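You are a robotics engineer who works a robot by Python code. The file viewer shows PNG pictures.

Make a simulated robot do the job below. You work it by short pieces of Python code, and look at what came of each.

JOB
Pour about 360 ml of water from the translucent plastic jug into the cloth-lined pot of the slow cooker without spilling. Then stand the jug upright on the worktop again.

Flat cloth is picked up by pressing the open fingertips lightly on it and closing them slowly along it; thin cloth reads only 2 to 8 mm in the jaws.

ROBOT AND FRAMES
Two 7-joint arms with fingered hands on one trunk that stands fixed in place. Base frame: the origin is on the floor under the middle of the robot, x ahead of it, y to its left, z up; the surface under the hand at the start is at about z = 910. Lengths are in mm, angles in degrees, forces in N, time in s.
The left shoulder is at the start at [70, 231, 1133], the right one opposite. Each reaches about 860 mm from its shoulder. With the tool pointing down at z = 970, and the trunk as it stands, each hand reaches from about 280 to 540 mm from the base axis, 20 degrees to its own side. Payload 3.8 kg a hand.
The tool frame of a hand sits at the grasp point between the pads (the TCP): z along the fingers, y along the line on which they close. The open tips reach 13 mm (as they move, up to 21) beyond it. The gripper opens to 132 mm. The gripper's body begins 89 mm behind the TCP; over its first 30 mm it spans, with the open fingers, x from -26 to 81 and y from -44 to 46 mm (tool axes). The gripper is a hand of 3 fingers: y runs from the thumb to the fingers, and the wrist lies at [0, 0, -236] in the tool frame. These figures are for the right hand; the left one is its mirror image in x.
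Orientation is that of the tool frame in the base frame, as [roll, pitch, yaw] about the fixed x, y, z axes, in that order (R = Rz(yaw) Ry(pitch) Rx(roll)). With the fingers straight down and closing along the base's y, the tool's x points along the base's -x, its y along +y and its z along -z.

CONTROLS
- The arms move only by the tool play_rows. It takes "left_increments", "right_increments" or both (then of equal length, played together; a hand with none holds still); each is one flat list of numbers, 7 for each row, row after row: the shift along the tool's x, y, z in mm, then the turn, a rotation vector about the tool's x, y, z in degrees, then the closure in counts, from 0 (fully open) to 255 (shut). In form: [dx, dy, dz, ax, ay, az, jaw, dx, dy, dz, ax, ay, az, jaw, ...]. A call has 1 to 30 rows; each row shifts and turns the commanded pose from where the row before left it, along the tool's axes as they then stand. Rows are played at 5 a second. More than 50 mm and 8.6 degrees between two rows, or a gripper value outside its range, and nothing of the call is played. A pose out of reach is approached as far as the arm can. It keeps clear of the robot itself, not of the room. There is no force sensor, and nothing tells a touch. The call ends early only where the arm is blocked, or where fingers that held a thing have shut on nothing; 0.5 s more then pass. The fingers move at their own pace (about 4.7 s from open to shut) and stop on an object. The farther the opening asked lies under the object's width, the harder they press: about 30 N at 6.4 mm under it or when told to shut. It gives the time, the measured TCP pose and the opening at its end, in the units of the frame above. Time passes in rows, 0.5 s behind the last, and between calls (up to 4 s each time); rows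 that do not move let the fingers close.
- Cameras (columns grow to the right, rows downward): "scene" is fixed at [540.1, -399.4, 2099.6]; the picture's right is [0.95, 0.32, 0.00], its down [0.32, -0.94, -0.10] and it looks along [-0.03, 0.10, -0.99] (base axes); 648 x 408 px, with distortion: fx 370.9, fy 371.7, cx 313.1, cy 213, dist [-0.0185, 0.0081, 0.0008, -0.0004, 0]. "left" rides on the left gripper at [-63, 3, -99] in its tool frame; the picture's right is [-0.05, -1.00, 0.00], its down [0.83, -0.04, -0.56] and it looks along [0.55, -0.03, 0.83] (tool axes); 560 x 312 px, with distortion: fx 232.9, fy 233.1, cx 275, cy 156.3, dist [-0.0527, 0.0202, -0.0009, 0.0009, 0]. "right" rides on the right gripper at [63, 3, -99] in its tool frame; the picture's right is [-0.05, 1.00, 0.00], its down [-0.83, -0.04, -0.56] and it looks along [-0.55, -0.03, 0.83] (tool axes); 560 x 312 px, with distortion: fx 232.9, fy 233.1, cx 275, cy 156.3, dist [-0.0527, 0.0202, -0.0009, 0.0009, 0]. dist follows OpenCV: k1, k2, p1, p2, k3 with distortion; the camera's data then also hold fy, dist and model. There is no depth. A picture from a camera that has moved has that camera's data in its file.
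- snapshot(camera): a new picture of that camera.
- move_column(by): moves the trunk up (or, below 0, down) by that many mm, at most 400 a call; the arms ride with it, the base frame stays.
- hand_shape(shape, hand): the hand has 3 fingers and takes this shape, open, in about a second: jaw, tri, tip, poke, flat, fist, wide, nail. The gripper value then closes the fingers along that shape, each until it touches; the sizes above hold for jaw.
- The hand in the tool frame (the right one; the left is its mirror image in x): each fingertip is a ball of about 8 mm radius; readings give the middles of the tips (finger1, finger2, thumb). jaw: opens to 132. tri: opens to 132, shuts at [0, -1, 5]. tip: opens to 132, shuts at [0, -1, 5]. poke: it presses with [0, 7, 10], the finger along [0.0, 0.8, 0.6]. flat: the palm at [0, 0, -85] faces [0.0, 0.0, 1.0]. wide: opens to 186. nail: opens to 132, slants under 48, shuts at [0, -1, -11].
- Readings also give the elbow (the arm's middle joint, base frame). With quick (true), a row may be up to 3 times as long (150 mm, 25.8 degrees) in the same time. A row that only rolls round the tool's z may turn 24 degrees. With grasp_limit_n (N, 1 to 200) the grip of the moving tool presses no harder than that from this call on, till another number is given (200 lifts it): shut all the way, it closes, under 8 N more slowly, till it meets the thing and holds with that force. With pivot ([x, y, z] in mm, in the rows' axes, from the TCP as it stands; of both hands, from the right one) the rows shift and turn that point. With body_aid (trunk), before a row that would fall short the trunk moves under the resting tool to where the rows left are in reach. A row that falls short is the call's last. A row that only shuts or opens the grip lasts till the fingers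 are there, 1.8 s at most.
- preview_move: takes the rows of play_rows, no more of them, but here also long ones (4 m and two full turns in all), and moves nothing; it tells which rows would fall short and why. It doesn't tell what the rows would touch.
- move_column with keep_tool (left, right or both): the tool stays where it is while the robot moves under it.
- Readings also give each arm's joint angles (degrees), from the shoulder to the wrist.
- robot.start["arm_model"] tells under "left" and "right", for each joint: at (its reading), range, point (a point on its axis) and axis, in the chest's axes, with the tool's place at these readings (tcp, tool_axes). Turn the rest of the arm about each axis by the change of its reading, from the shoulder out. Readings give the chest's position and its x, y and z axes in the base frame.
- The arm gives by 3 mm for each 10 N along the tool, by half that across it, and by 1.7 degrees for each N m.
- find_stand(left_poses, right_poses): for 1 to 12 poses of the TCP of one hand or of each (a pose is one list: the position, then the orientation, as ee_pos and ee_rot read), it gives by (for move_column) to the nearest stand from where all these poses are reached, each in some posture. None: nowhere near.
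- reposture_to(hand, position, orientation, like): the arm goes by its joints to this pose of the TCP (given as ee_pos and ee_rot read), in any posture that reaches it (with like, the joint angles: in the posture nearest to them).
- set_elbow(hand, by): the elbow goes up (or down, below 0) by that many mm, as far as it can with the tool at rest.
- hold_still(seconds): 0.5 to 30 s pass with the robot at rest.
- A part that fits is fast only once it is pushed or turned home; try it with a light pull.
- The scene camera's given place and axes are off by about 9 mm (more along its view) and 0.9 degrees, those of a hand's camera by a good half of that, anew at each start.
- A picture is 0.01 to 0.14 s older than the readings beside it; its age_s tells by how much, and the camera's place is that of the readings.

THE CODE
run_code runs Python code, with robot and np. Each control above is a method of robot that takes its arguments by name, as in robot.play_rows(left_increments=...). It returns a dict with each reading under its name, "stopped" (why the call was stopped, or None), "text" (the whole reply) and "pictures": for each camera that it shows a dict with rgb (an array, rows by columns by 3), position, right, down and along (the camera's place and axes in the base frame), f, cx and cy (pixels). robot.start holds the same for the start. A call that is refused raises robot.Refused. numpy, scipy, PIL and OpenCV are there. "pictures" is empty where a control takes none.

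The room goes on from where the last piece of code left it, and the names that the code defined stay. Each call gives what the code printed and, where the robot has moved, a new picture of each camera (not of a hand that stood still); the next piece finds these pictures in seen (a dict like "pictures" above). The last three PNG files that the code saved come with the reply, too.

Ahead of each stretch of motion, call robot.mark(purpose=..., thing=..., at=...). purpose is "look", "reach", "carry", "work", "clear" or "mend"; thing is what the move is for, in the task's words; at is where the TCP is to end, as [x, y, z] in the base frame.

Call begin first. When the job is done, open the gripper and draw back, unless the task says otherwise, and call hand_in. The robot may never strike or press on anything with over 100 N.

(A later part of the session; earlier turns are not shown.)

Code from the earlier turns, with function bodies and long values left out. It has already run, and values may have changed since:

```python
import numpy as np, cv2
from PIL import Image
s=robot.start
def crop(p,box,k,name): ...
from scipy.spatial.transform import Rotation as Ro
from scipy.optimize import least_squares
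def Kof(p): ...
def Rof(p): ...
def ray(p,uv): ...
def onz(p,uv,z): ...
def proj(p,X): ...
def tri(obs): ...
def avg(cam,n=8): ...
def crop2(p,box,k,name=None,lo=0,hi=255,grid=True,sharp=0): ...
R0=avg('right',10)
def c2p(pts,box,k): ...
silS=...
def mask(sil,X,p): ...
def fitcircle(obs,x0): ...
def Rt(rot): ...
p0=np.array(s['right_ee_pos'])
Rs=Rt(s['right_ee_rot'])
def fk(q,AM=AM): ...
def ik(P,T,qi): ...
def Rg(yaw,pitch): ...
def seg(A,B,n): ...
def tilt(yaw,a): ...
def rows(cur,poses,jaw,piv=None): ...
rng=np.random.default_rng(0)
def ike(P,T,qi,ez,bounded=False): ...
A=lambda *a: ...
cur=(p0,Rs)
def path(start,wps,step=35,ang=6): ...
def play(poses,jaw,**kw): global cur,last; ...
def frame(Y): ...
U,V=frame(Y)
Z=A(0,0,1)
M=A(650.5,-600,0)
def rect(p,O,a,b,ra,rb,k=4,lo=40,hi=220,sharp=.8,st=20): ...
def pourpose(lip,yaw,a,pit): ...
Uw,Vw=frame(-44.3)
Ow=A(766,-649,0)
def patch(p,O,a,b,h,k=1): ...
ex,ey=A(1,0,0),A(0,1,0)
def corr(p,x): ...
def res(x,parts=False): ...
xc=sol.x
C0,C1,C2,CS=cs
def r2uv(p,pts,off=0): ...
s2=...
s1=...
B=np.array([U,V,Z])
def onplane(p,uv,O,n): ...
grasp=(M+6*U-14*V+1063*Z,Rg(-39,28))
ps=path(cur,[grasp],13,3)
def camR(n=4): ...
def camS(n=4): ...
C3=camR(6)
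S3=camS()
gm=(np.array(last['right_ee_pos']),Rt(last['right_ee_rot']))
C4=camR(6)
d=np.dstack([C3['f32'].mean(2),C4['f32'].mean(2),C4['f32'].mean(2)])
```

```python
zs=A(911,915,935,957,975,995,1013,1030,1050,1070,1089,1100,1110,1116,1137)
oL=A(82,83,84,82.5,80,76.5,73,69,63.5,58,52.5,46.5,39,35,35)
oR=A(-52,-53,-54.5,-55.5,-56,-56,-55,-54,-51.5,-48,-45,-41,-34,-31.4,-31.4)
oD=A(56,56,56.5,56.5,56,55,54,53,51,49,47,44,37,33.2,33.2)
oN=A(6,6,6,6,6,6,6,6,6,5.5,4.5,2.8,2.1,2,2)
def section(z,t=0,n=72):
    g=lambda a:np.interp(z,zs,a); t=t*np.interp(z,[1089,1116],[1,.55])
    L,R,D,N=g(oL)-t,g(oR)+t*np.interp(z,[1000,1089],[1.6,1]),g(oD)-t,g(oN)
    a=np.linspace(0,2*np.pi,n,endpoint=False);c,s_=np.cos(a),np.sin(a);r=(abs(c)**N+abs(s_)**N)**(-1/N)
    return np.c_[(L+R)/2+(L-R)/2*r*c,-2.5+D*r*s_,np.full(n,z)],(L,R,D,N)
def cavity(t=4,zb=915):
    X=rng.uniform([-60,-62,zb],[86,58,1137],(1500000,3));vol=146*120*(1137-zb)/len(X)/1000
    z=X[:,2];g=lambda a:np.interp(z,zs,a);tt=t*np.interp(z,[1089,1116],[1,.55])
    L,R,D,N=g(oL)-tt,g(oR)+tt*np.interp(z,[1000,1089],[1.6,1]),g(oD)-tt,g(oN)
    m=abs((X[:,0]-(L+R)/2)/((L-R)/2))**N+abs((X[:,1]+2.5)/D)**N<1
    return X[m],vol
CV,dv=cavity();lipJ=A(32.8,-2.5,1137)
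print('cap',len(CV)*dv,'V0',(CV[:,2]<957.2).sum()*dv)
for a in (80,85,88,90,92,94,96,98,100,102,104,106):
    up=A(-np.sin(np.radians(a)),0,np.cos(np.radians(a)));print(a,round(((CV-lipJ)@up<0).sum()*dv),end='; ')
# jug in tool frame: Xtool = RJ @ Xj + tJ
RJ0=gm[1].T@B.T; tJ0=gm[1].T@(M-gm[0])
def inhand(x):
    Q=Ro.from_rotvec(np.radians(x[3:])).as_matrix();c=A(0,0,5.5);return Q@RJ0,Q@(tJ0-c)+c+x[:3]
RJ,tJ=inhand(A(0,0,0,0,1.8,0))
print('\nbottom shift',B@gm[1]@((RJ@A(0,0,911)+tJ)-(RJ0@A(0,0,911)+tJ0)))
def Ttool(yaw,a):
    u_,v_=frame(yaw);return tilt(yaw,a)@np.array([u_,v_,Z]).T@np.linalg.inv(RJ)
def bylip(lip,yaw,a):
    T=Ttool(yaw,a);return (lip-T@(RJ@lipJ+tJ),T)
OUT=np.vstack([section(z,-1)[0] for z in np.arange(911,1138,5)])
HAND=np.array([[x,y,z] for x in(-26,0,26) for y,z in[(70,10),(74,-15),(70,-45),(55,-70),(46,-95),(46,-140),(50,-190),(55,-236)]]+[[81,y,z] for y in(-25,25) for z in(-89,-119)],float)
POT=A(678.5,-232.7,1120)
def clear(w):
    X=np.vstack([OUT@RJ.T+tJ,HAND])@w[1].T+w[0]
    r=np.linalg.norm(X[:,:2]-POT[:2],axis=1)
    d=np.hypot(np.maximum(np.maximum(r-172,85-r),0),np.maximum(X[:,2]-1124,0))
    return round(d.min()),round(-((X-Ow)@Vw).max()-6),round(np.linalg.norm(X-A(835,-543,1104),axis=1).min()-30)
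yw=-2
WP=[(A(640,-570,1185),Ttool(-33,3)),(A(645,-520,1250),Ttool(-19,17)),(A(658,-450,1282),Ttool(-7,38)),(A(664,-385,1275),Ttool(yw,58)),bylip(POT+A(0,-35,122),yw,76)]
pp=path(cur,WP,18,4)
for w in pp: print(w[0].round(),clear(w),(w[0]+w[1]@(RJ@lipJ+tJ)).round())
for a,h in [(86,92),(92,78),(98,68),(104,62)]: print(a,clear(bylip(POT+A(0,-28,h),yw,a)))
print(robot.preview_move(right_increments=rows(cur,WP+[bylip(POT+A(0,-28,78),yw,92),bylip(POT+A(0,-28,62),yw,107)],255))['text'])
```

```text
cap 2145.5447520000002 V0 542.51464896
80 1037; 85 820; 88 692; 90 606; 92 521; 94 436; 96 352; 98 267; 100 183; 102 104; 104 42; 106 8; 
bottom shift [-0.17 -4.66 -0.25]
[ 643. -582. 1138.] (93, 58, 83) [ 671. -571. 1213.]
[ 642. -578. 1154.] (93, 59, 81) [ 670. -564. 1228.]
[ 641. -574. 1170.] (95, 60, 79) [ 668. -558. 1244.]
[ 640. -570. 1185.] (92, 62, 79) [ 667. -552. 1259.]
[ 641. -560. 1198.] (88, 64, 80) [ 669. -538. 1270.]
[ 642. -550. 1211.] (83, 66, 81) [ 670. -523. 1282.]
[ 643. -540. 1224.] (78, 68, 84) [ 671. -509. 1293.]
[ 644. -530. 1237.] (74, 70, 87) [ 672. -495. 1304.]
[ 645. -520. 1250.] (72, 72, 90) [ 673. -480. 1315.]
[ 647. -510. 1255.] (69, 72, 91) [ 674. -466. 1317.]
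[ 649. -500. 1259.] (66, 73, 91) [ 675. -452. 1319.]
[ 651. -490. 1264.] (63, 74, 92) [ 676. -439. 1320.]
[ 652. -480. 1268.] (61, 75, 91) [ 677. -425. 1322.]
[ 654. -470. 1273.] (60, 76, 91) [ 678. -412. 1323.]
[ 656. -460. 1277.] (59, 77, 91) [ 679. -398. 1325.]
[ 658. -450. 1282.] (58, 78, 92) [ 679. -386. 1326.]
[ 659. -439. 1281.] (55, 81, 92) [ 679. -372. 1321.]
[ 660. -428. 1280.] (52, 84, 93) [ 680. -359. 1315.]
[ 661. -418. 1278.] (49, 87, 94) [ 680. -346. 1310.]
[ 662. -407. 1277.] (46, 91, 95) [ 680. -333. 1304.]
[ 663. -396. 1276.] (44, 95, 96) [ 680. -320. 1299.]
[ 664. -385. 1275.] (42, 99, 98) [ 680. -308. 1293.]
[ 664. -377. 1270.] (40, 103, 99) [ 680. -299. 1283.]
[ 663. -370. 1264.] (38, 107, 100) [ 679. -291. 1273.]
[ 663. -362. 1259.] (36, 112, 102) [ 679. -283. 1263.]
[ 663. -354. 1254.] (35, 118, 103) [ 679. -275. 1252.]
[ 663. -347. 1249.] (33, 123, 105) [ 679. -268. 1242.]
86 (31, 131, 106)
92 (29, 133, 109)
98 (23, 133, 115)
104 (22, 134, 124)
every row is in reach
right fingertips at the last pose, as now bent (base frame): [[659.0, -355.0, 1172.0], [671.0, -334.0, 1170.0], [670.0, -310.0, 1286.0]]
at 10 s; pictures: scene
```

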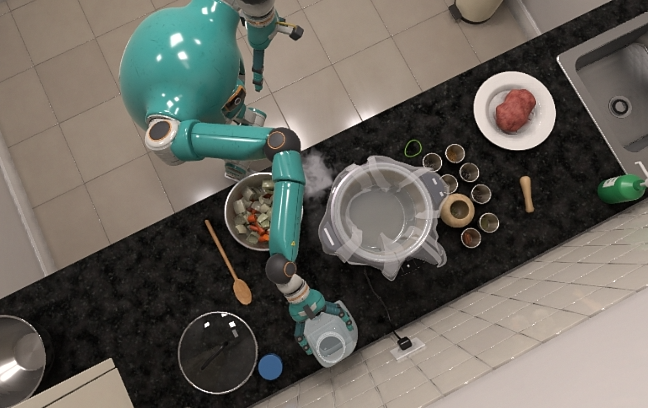

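```python
from scipy.interpolate import CubicSpline
from scipy.spatial.transform import RotationSpline
def ease(n,k=4):
    w=np.minimum(1,np.minimum(np.arange(n)+.5,n-np.arange(n)-.5)/k);return np.cumsum(w)/w.sum()
def smooth(start,wps,n,k=4):
    w=[start]+wps
    d=[np.hypot(np.linalg.norm(b[0]-a[0]),120*Ro.from_matrix(a[1].T@b[1]).magnitude()) for a,b in zip(w,w[1:])]
    t=np.r_[0,np.cumsum(d)]/sum(d)
    cp=CubicSpline(t,[a[0] for a in w],bc_type='natural');cr=RotationSpline(t,Ro.from_matrix([a[1] for a in w]))
    return [(cp(x),cr(x).as_matrix()) for x in np.clip(ease(n,k),0,1)]
WP2=WP[:3]+[(A(664,-366,1264),Ttool(yw,66))]
pp=smooth(cur,WP2,30)
print(np.min([clear(w) for w in pp],0))
robot.mark(purpose='carry',thing='translucent plastic jug',at=pp[-1][0].tolist())
r=play(pp,255)
def look(n=5):
    c=camR(n);sc=camS(n);return c,sc
C5,S5=look();L5=last
d=np.dstack([C3['f32'].mean(2),C5['f32'].mean(2),C5['f32'].mean(2)])
crop2({'f32':d,'rgb':d},(0,0,560,312),3,'a.png',40,220)
crop2(C5,(0,0,560,312),3,'b.png',40,220,sharp=.8)
crop2(S5,(300,150,460,340),6,'c.png',40,220,sharp=.6)
```

```text
[37 56 79]
stopped None t 17.0
right_ee_pos [661.8, -365.6, 1263.5]
right_ee_rot [-103.0, 20.9, -120.4]
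right_opening 104.7
right_shape jaw
right_fingertips [[12.1, 64.0, 5.8], [-12.0, 58.4, 6.5], [-0.3, -59.4, 4.5]]
right_joint angles [131.8, -15.1, 83.0, 105.2, 126.5, 56.3, -24.3]
right_elbow [324.3, -32.4, 1175.3]
right joints allow a turn about the tool's z of [80.0, -200.0]
chest position [32.1, -0.3, 1108.0]
aim [ 664. -366. 1264.] [-103.06   20.64 -120.35]
at 17 s; pictures: scene, right, a.png, b.png, c.png
```

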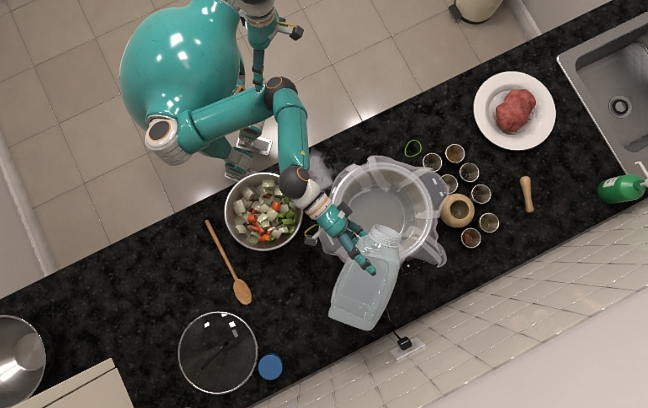

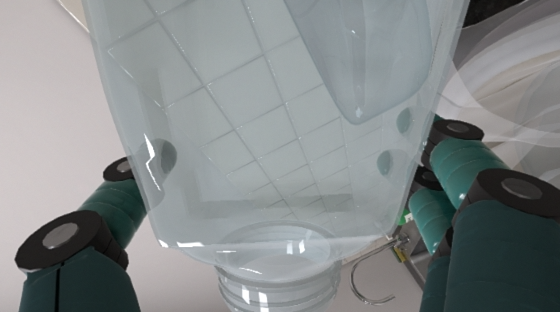

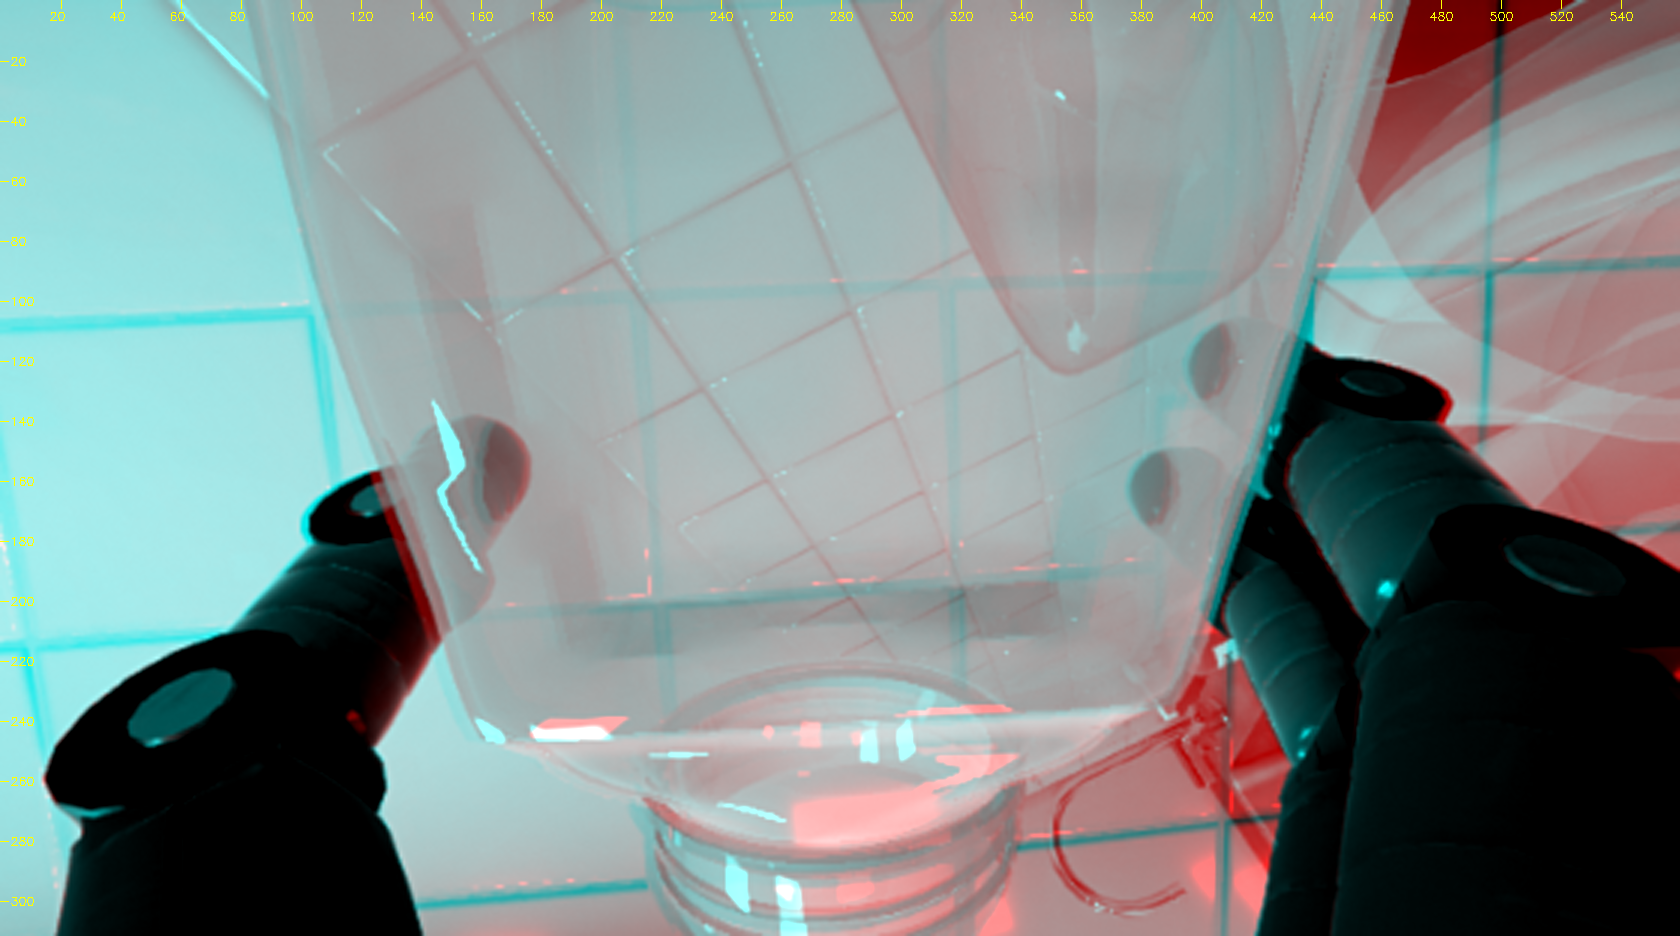

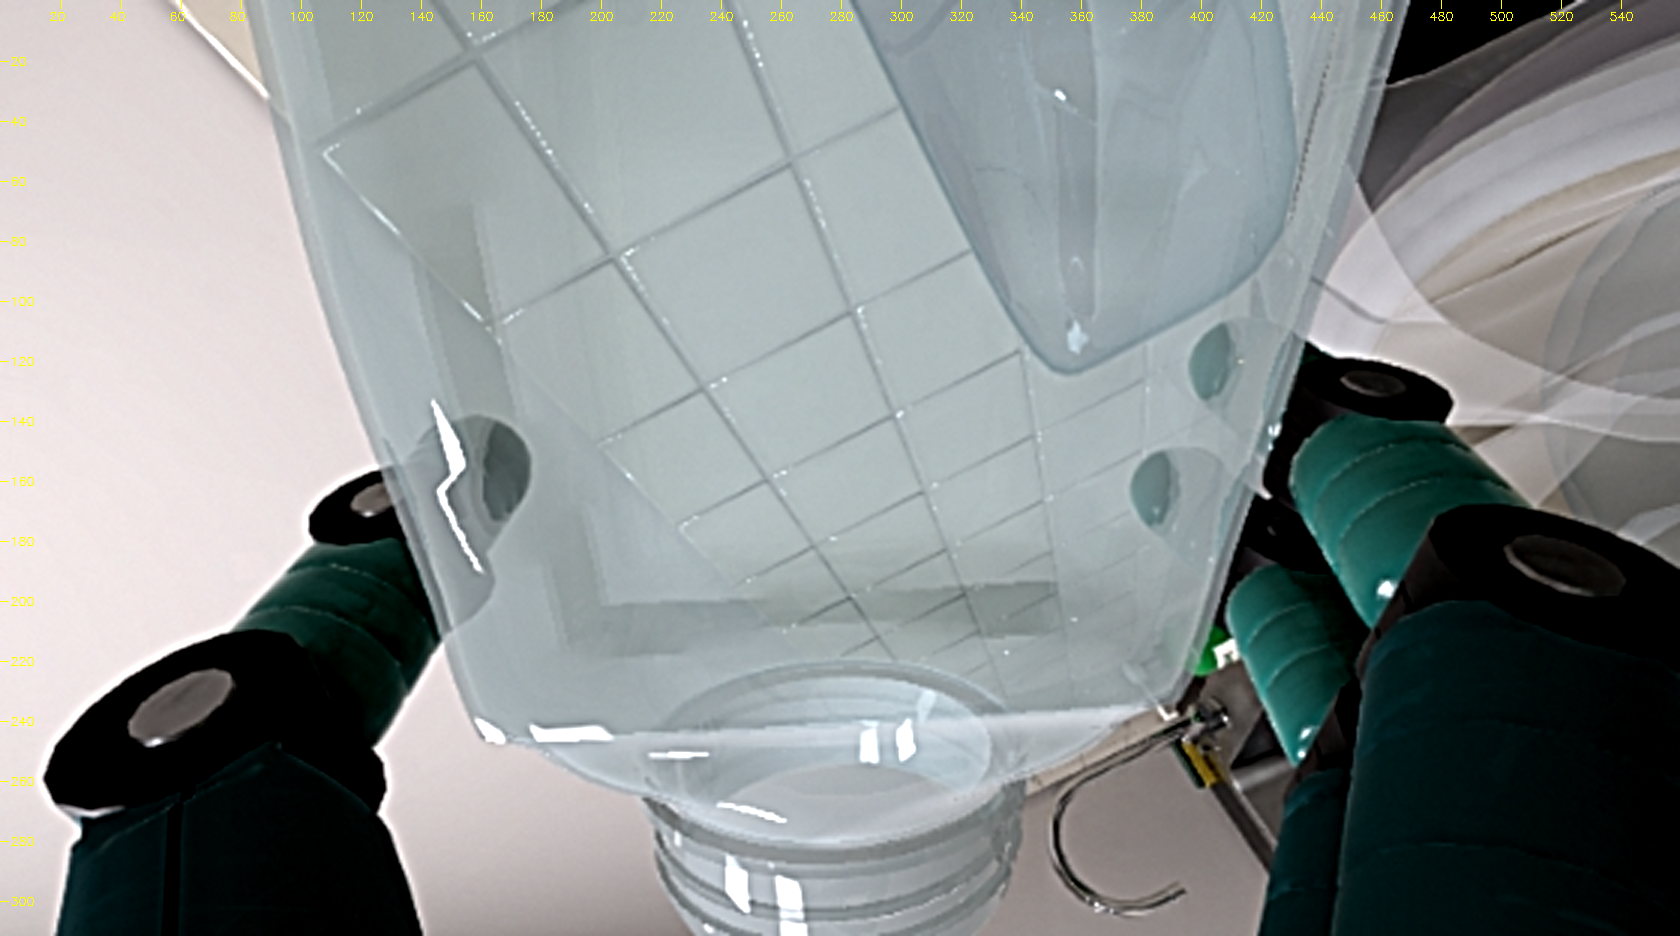

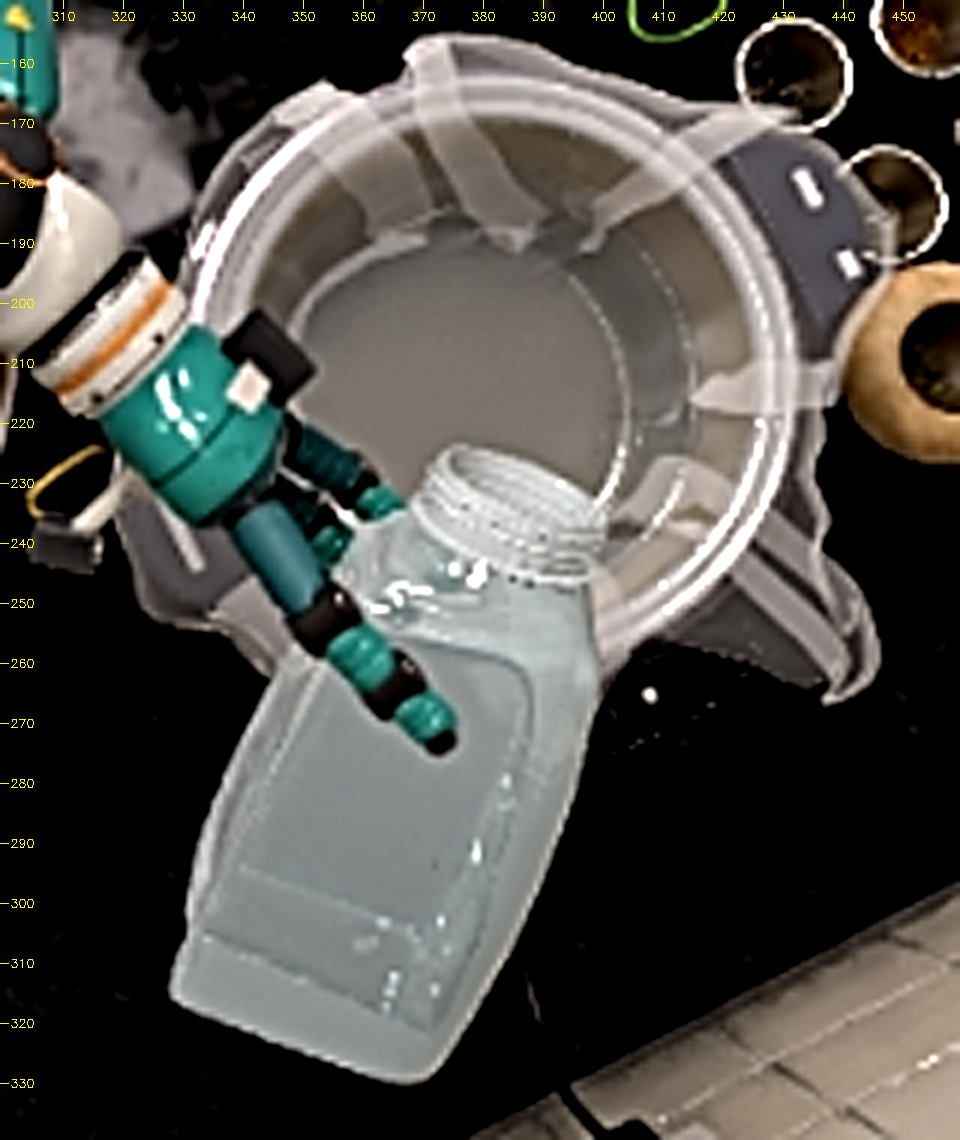

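```python
from scipy.ndimage import map_coordinates
def toolcam(c,L):
    T=Rt(L['right_ee_rot']);q=dict(c);q['position']=T.T@(c['position']-np.array(L['right_ee_pos']))
    for k in('right','down','along'): q[k]=T.T@c[k]
    return q
TC=toolcam(corr(R0,xc[:6]),s)
def toolpose(c):
    T=Rof(c).T@np.linalg.inv(Rof(TC).T); T=Ro.from_matrix(T).as_matrix(); return c['position']-T@TC['position'],T
def snap(c,uv,nrm,w):
    t=np.arange(-w-1,w+1.01,.25);pts=uv[:,None,:]+t[None,:,None]*nrm[:,None,:];tg=np.c_[-nrm[:,1],nrm[:,0]]
    pr=0
    for o in(-2,-1,0,1,2):
        pp_=pts+o*tg[:,None,:];pr=pr+np.stack([map_coordinates(c['f32'][...,k],[pp_[...,1],pp_[...,0]],order=3,mode='nearest') for k in range(3)],-1)
    g=np.linalg.norm(np.gradient(pr,axis=1),axis=2)[:,4:-4];return uv+t[4:-4][g.argmax(1)][:,None]*nrm
def poly(pts,st=8):
    pts=np.array(pts,float);d=np.r_[0,np.cumsum(np.linalg.norm(np.diff(pts,axis=0),axis=1))];cs=CubicSpline(d,pts);t=np.linspace(0,d[-1],int(d[-1]/st)+1);g=cs(t,1);g/=np.linalg.norm(g,axis=1)[:,None];return cs(t),np.c_[-g[:,1],g[:,0]]
E=[]
def addedge(pts,O,n):
    uv,nr=poly(pts);uv=snap(C3,uv,nr,2.5);E.append((uv,nr,(onplane(C3,uv,O,n)-M)@B.T))
nf=V*1-0.08*Z
addedge([(85.5,4),(97,55),(110,105),(123,150),(140,198),(153,234)],M-50*V+1089*Z,nf)
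addedge([(462,4),(448,55),(434,105),(420,150),(404,198),(394,225)],M-50*V+1089*Z,nf)
addedge([(213,244),(250,242),(295,239)],M-50*V,V)
addedge([(342,237),(370,235)],M-50*V,V)
addedge([(225,236),(245,226),(275,221),(305,224),(322,231)],1116*Z,Z)
addedge([(215,285),(217,295),(222,306)],M-12*V,V)
addedge([(338,276),(337,287),(333,298)],M-12*V,V)
addedge([(178,252),(192,260),(206,265)],M-35*V,V)
addedge([(345,257),(355,252),(365,245)],M-35*V,V)
Euv,En,EX=[np.vstack([e[i] for e in E]) for i in range(3)]
g3=toolpose(C3);RJ0=g3[1].T@B.T; tJ0=g3[1].T@(M-g3[0])
def track(c,x0,ws=(5,3,2)):
    x=x0.copy()
    def pr(x): R,t=inhand(x);return proj(TC,EX@R.T+t)
    for w in ws:
        o=snap(c,pr(x),En,w)
        r=least_squares(lambda x:np.r_[((pr(x)-o)*En).sum(1)/.4,(x-x0)/3],x,loss='cauchy');x=r.x
    return x,o,np.median(abs(r.fun))*.4
def jugpose(c,x):
    R,t=inhand(x);p,T=toolpose(c);return T@R,T@t+p
def draw(im,uv,k,box=(0,0),col=(255,0,0)):
    for a in (uv-np.array(box[:2])+.5)*k:
        if abs(a).max()<1e4: cv2.circle(im,(int(a[0]),int(a[1])),1,col,-1)
x4=track(C4,A(0,0,0,0,1.8,0));print(x4[0],x4[2])
x5,o,e=track(C5,A(0,1.2,0,0,1.2,0));print(x5,e)
Rj,tj=jugpose(C5,x5);up=Rj[2];print('tilt',np.degrees(np.arctan2(-up[0],up[2])),'side',np.degrees(np.arcsin(up[1])))
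hz=CV@up+tj[2];h=np.sort(hz)[int(542/dv)];print('h',h)
SURF=np.vstack([section(z,4,360)[0] for z in np.arange(915,1137,.5)]+[(section(915,4,360)[0]-A(15,0,915))*f+A(15,0,915) for f in np.arange(0,1,.02)])
Wd=SURF@Rj.T+tj;wl=Wd[abs(Wd[:,2]-h)<.15]
im=crop2(C5,(0,0,560,312),3,None,40,220,sharp=.8);draw(im,o,3,col=(0,255,0));draw(im,proj(C5,wl),3);Image.fromarray(im).save('a.png')
bx=(315,210,415,340);im=crop2(S5,bx,9,None,60,200,sharp=.6);draw(im,proj(S5,wl),9,bx)
draw(im,proj(S5,np.vstack([section(z)[0] for z in(911,957,1030,1089,1137)])@Rj.T+tj),9,bx,(0,255,0));Image.fromarray(im).save('b.png')
Image.fromarray(np.hstack([rect(p,h*Z,ex,ey,(600,760),(-300,-530),4,80,200) for p in (C5,S5)])).save('c.png')
```

```text
[ 0.39  0.08  0.27  0.19  0.66 -0.12] 0.215823714940748
[ 1.46  1.39  0.35 -0.89  2.01 -1.61] 0.6377836949165202
tilt 66.87508960077567 side -1.375598483213826
h 1207.5470244063915
at 17 s; pictures: a.png, b.png, c.png
```

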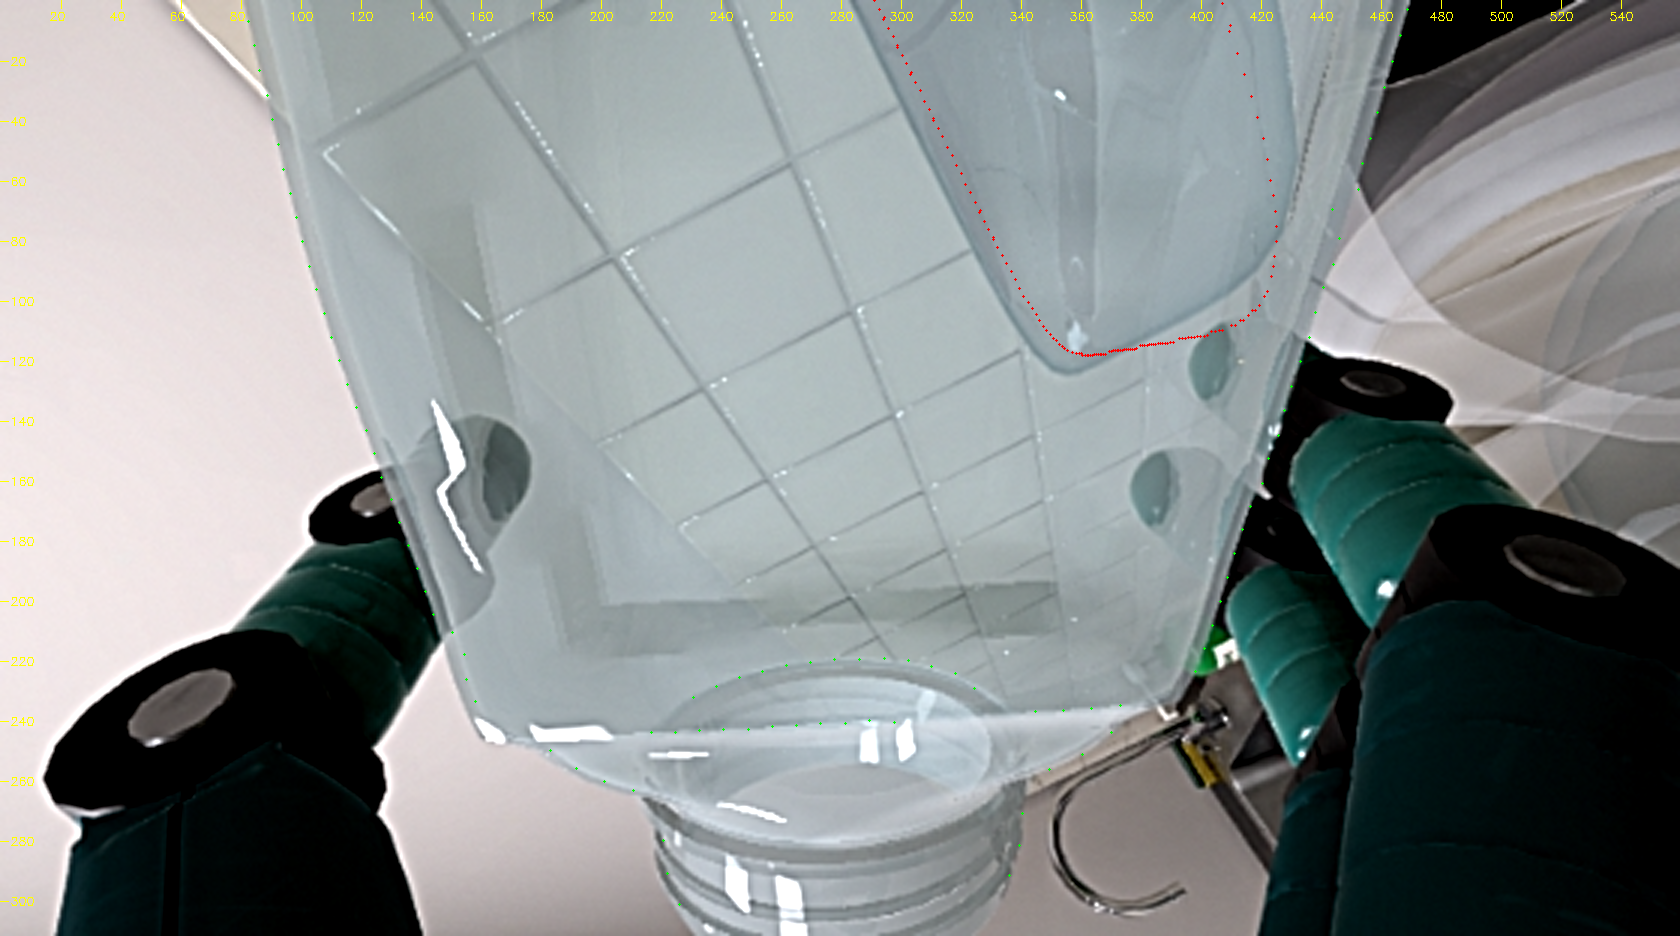

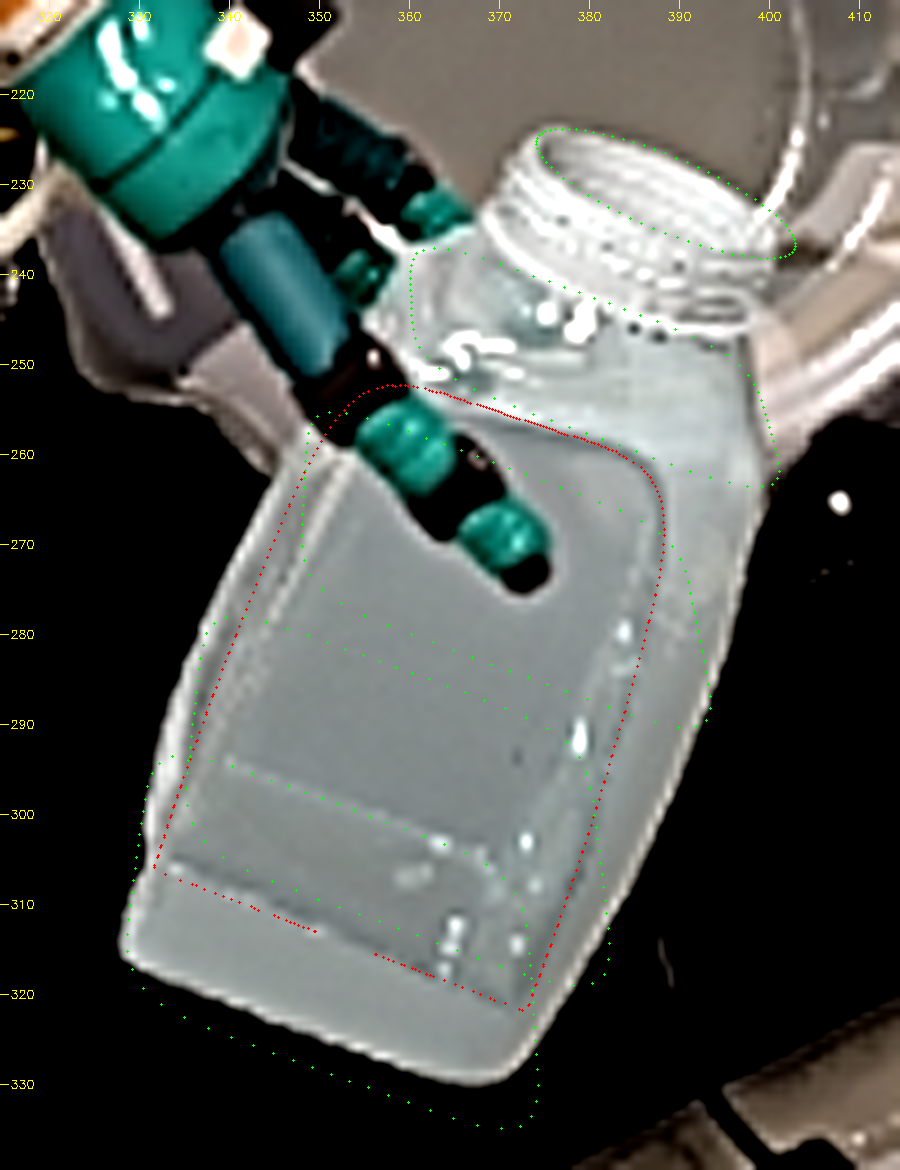

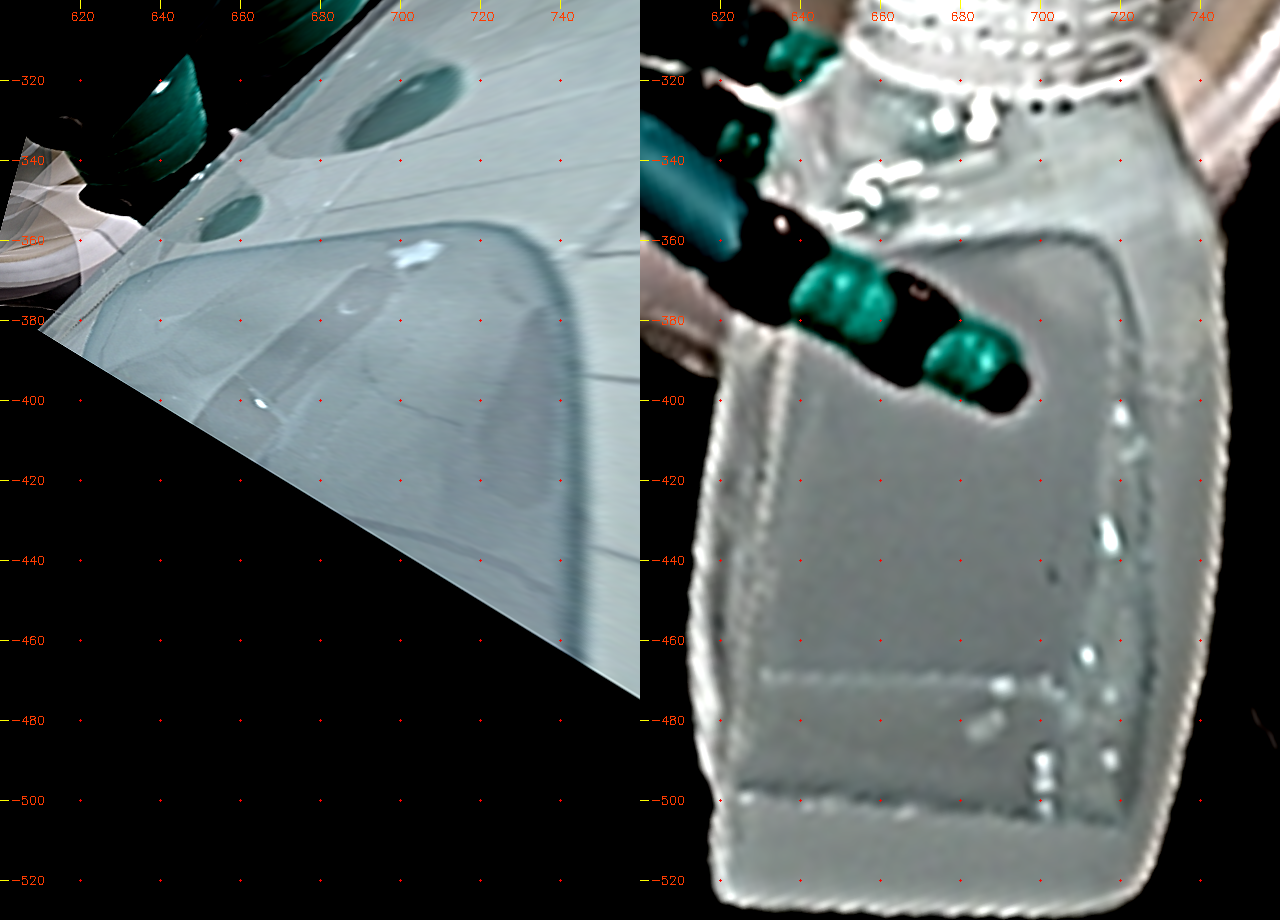

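```python
C6,S6=look(3)
d=np.dstack([C5['f32'].mean(2),C6['f32'].mean(2),C6['f32'].mean(2)])
crop2({'f32':d,'rgb':d},(260,0,500,160),5,'a.png',90,200)
print(toolpose(C6),toolpose(C5),C6['position'])
crop2(C6,(260,0,500,160),6,'b.png',110,190,sharp=1)
```

```text
(array([ 663.91, -366.09, 1265.47]), array([[-0.47, -0.02,  0.88],
       [-0.8 ,  0.41, -0.43],
       [-0.36, -0.91, -0.21]])) (array([ 663.91, -366.09, 1265.47]), array([[-0.47, -0.02,  0.88],
       [-0.8 ,  0.41, -0.43],
       [-0.36, -0.91, -0.21]])) [ 554.78 -375.47 1260.45]
at 17 s; pictures: a.png, b.png
```

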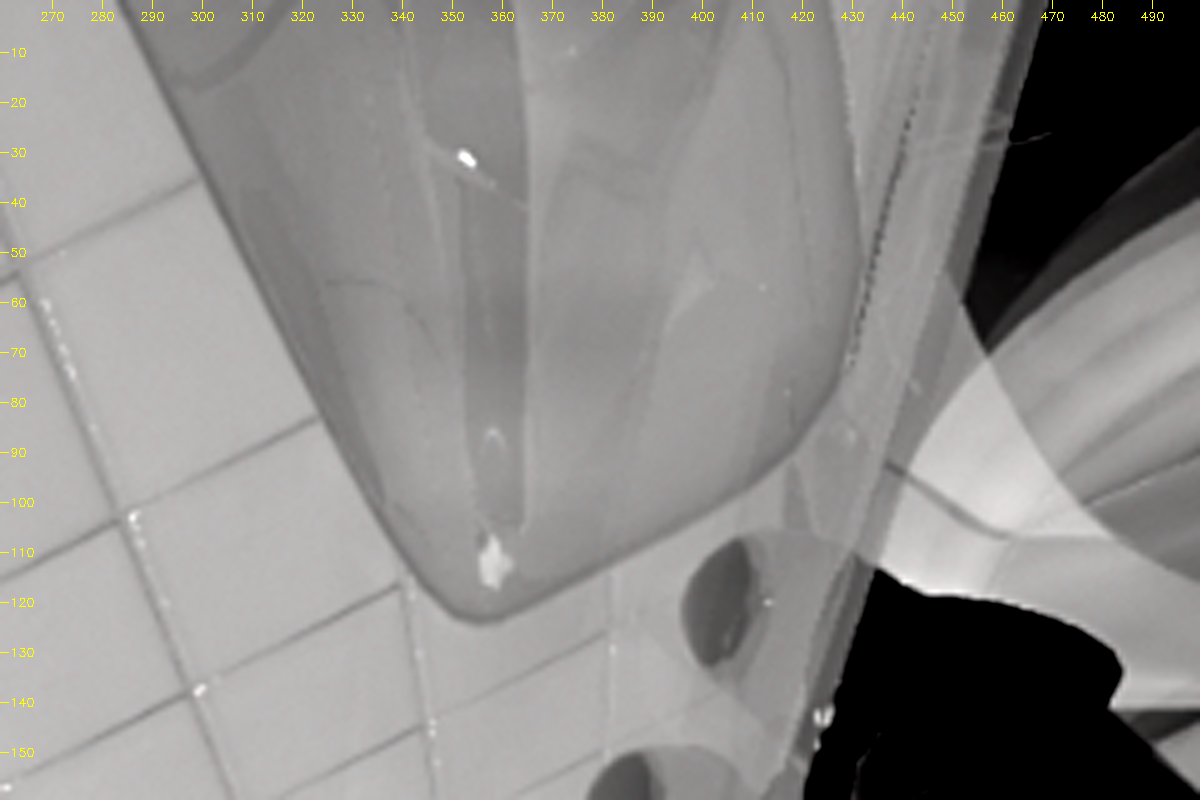

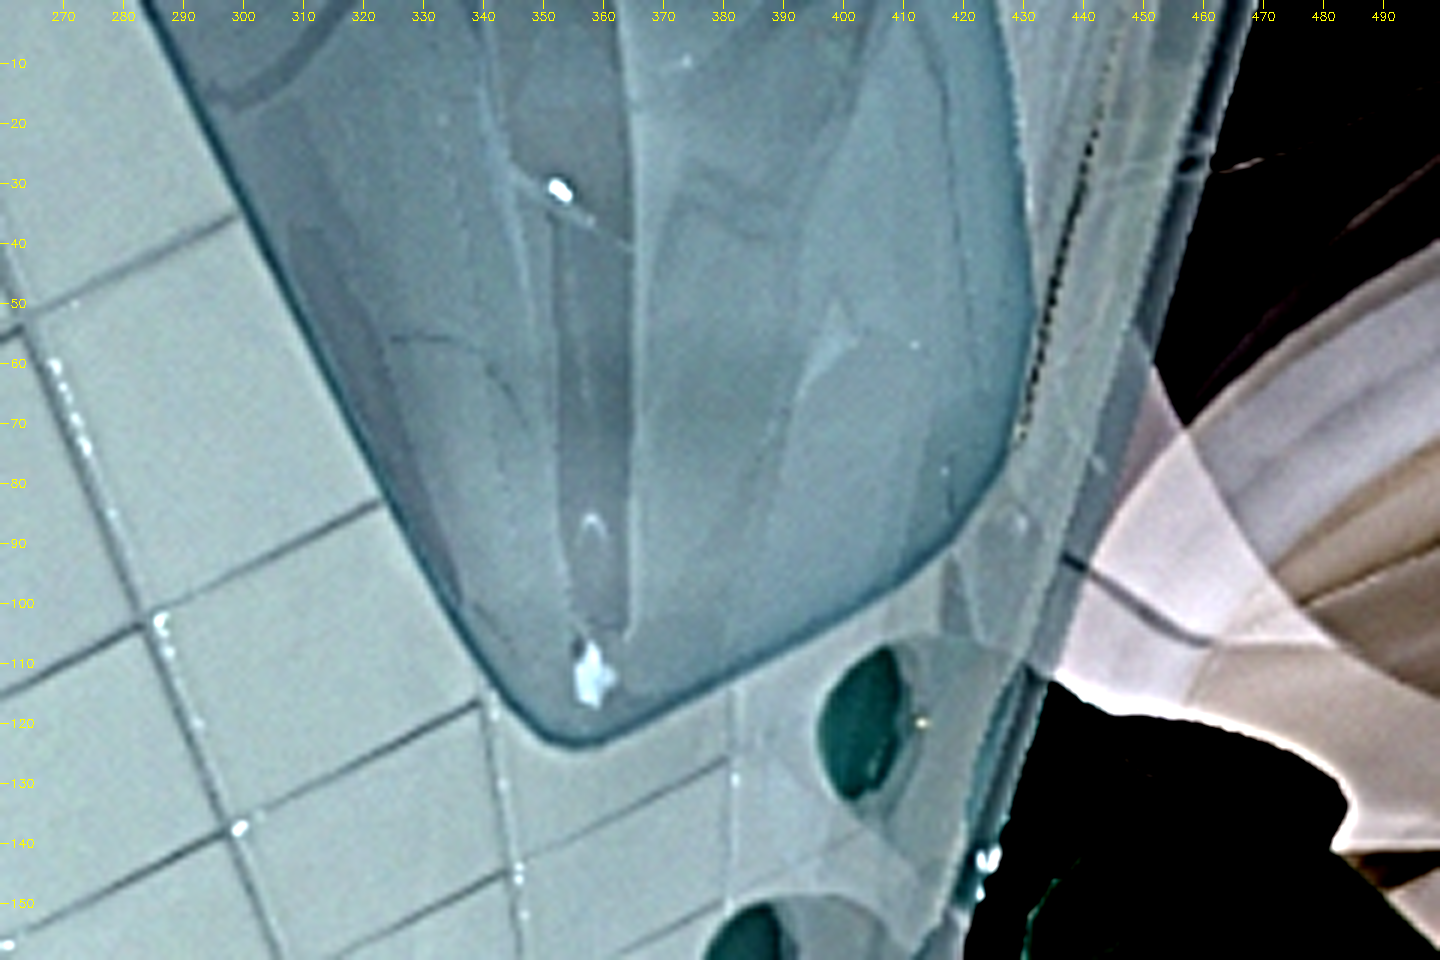

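```python
r=robot.hold_still(seconds=2);print(r['text'])
C6,S6=look(4)
x6,o,e=track(C6,x5);print(x6,e)
def show(c,sc,x,vol,bx=(315,195,425,340),yr=(-240,-530),h=None):
    Rj,tj=jugpose(c,x);up=Rj[2];print('tilt',np.degrees(np.arctan2(-up[0],up[2])),'side',np.degrees(np.arcsin(up[1])),'lip',Rj@lipJ+tj,'cam',c['position'])
    hz=CV@up+tj[2]
    if h is None: h=np.sort(hz)[int(vol/dv)]
    print('h',h,'vol',(hz<h).sum()*dv)
    Wd=SURF@Rj.T+tj;wl=Wd[abs(Wd[:,2]-h)<.12]
    im=crop2(c,(0,0,560,312),3,None,40,220,sharp=.8);draw(im,proj(c,EX@Rj.T+tj),3,col=(0,255,0));draw(im,proj(c,wl),3);Image.fromarray(im).save('a.png')
    im=crop2(sc,bx,8,None,60,200,sharp=.6);draw(im,proj(sc,wl),8,bx)
    draw(im,proj(sc,np.vstack([section(z)[0] for z in(1089,1137)])@Rj.T+tj),8,bx,(0,255,0));Image.fromarray(im).save('b.png')
    Image.fromarray(np.hstack([rect(p,h*Z,ex,ey,(600,770),yr,4,80,200) for p in (c,sc)])).save('c.png')
show(C6,S6,x6,542)
```

```text
clock: 19.0
left_ee_pos: [305.2, -5.5, 1303.5]
left_ee_rot: [-180.0, 0.0, -179.9]
left_opening: 131.7
left_shape: jaw
left_fingertips: [[-11.7, 74.4, 5.5], [12.3, 72.8, 4.6], [-1.0, -75.9, 4.4]]
left_joint angles: [163.8, 42.6, -73.4, 76.1, -39.4, 115.1, -5.0]
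left_elbow: [263.1, 254.1, 1390.9]
right_ee_pos: [661.8, -365.7, 1263.8]
right_ee_rot: [-103.1, 20.8, -120.5]
right_opening: 104.7
right_shape: jaw
right_fingertips: [[12.1, 64.0, 5.8], [-12.0, 58.4, 6.5], [-0.3, -59.4, 4.5]]
right_joint angles: [131.9, -15.1, 83.0, 105.2, 126.4, 56.3, -24.2]
right_elbow: [324.3, -32.4, 1175.3]
trunk travel left (down, up): [-407.0, 75.0]
chest position: [32.0, -0.3, 1108.0]
chest axes: [[0.921, 0.0001, -0.3897], [0.0, 1.0, 0.0003], [0.3897, -0.0003, 0.921]]
[ 1.93  0.7  -0.44 -0.69  1.85 -0.69] 0.2727237059485394
tilt 66.15773077630736 side -0.7859794495819162 lip [ 679.75 -288.23 1269.74] cam [ 554.78 -375.47 1260.75]
h 1207.7314684789594 vol 541.99864992
at 19 s; pictures: scene, a.png, b.png, c.png
```

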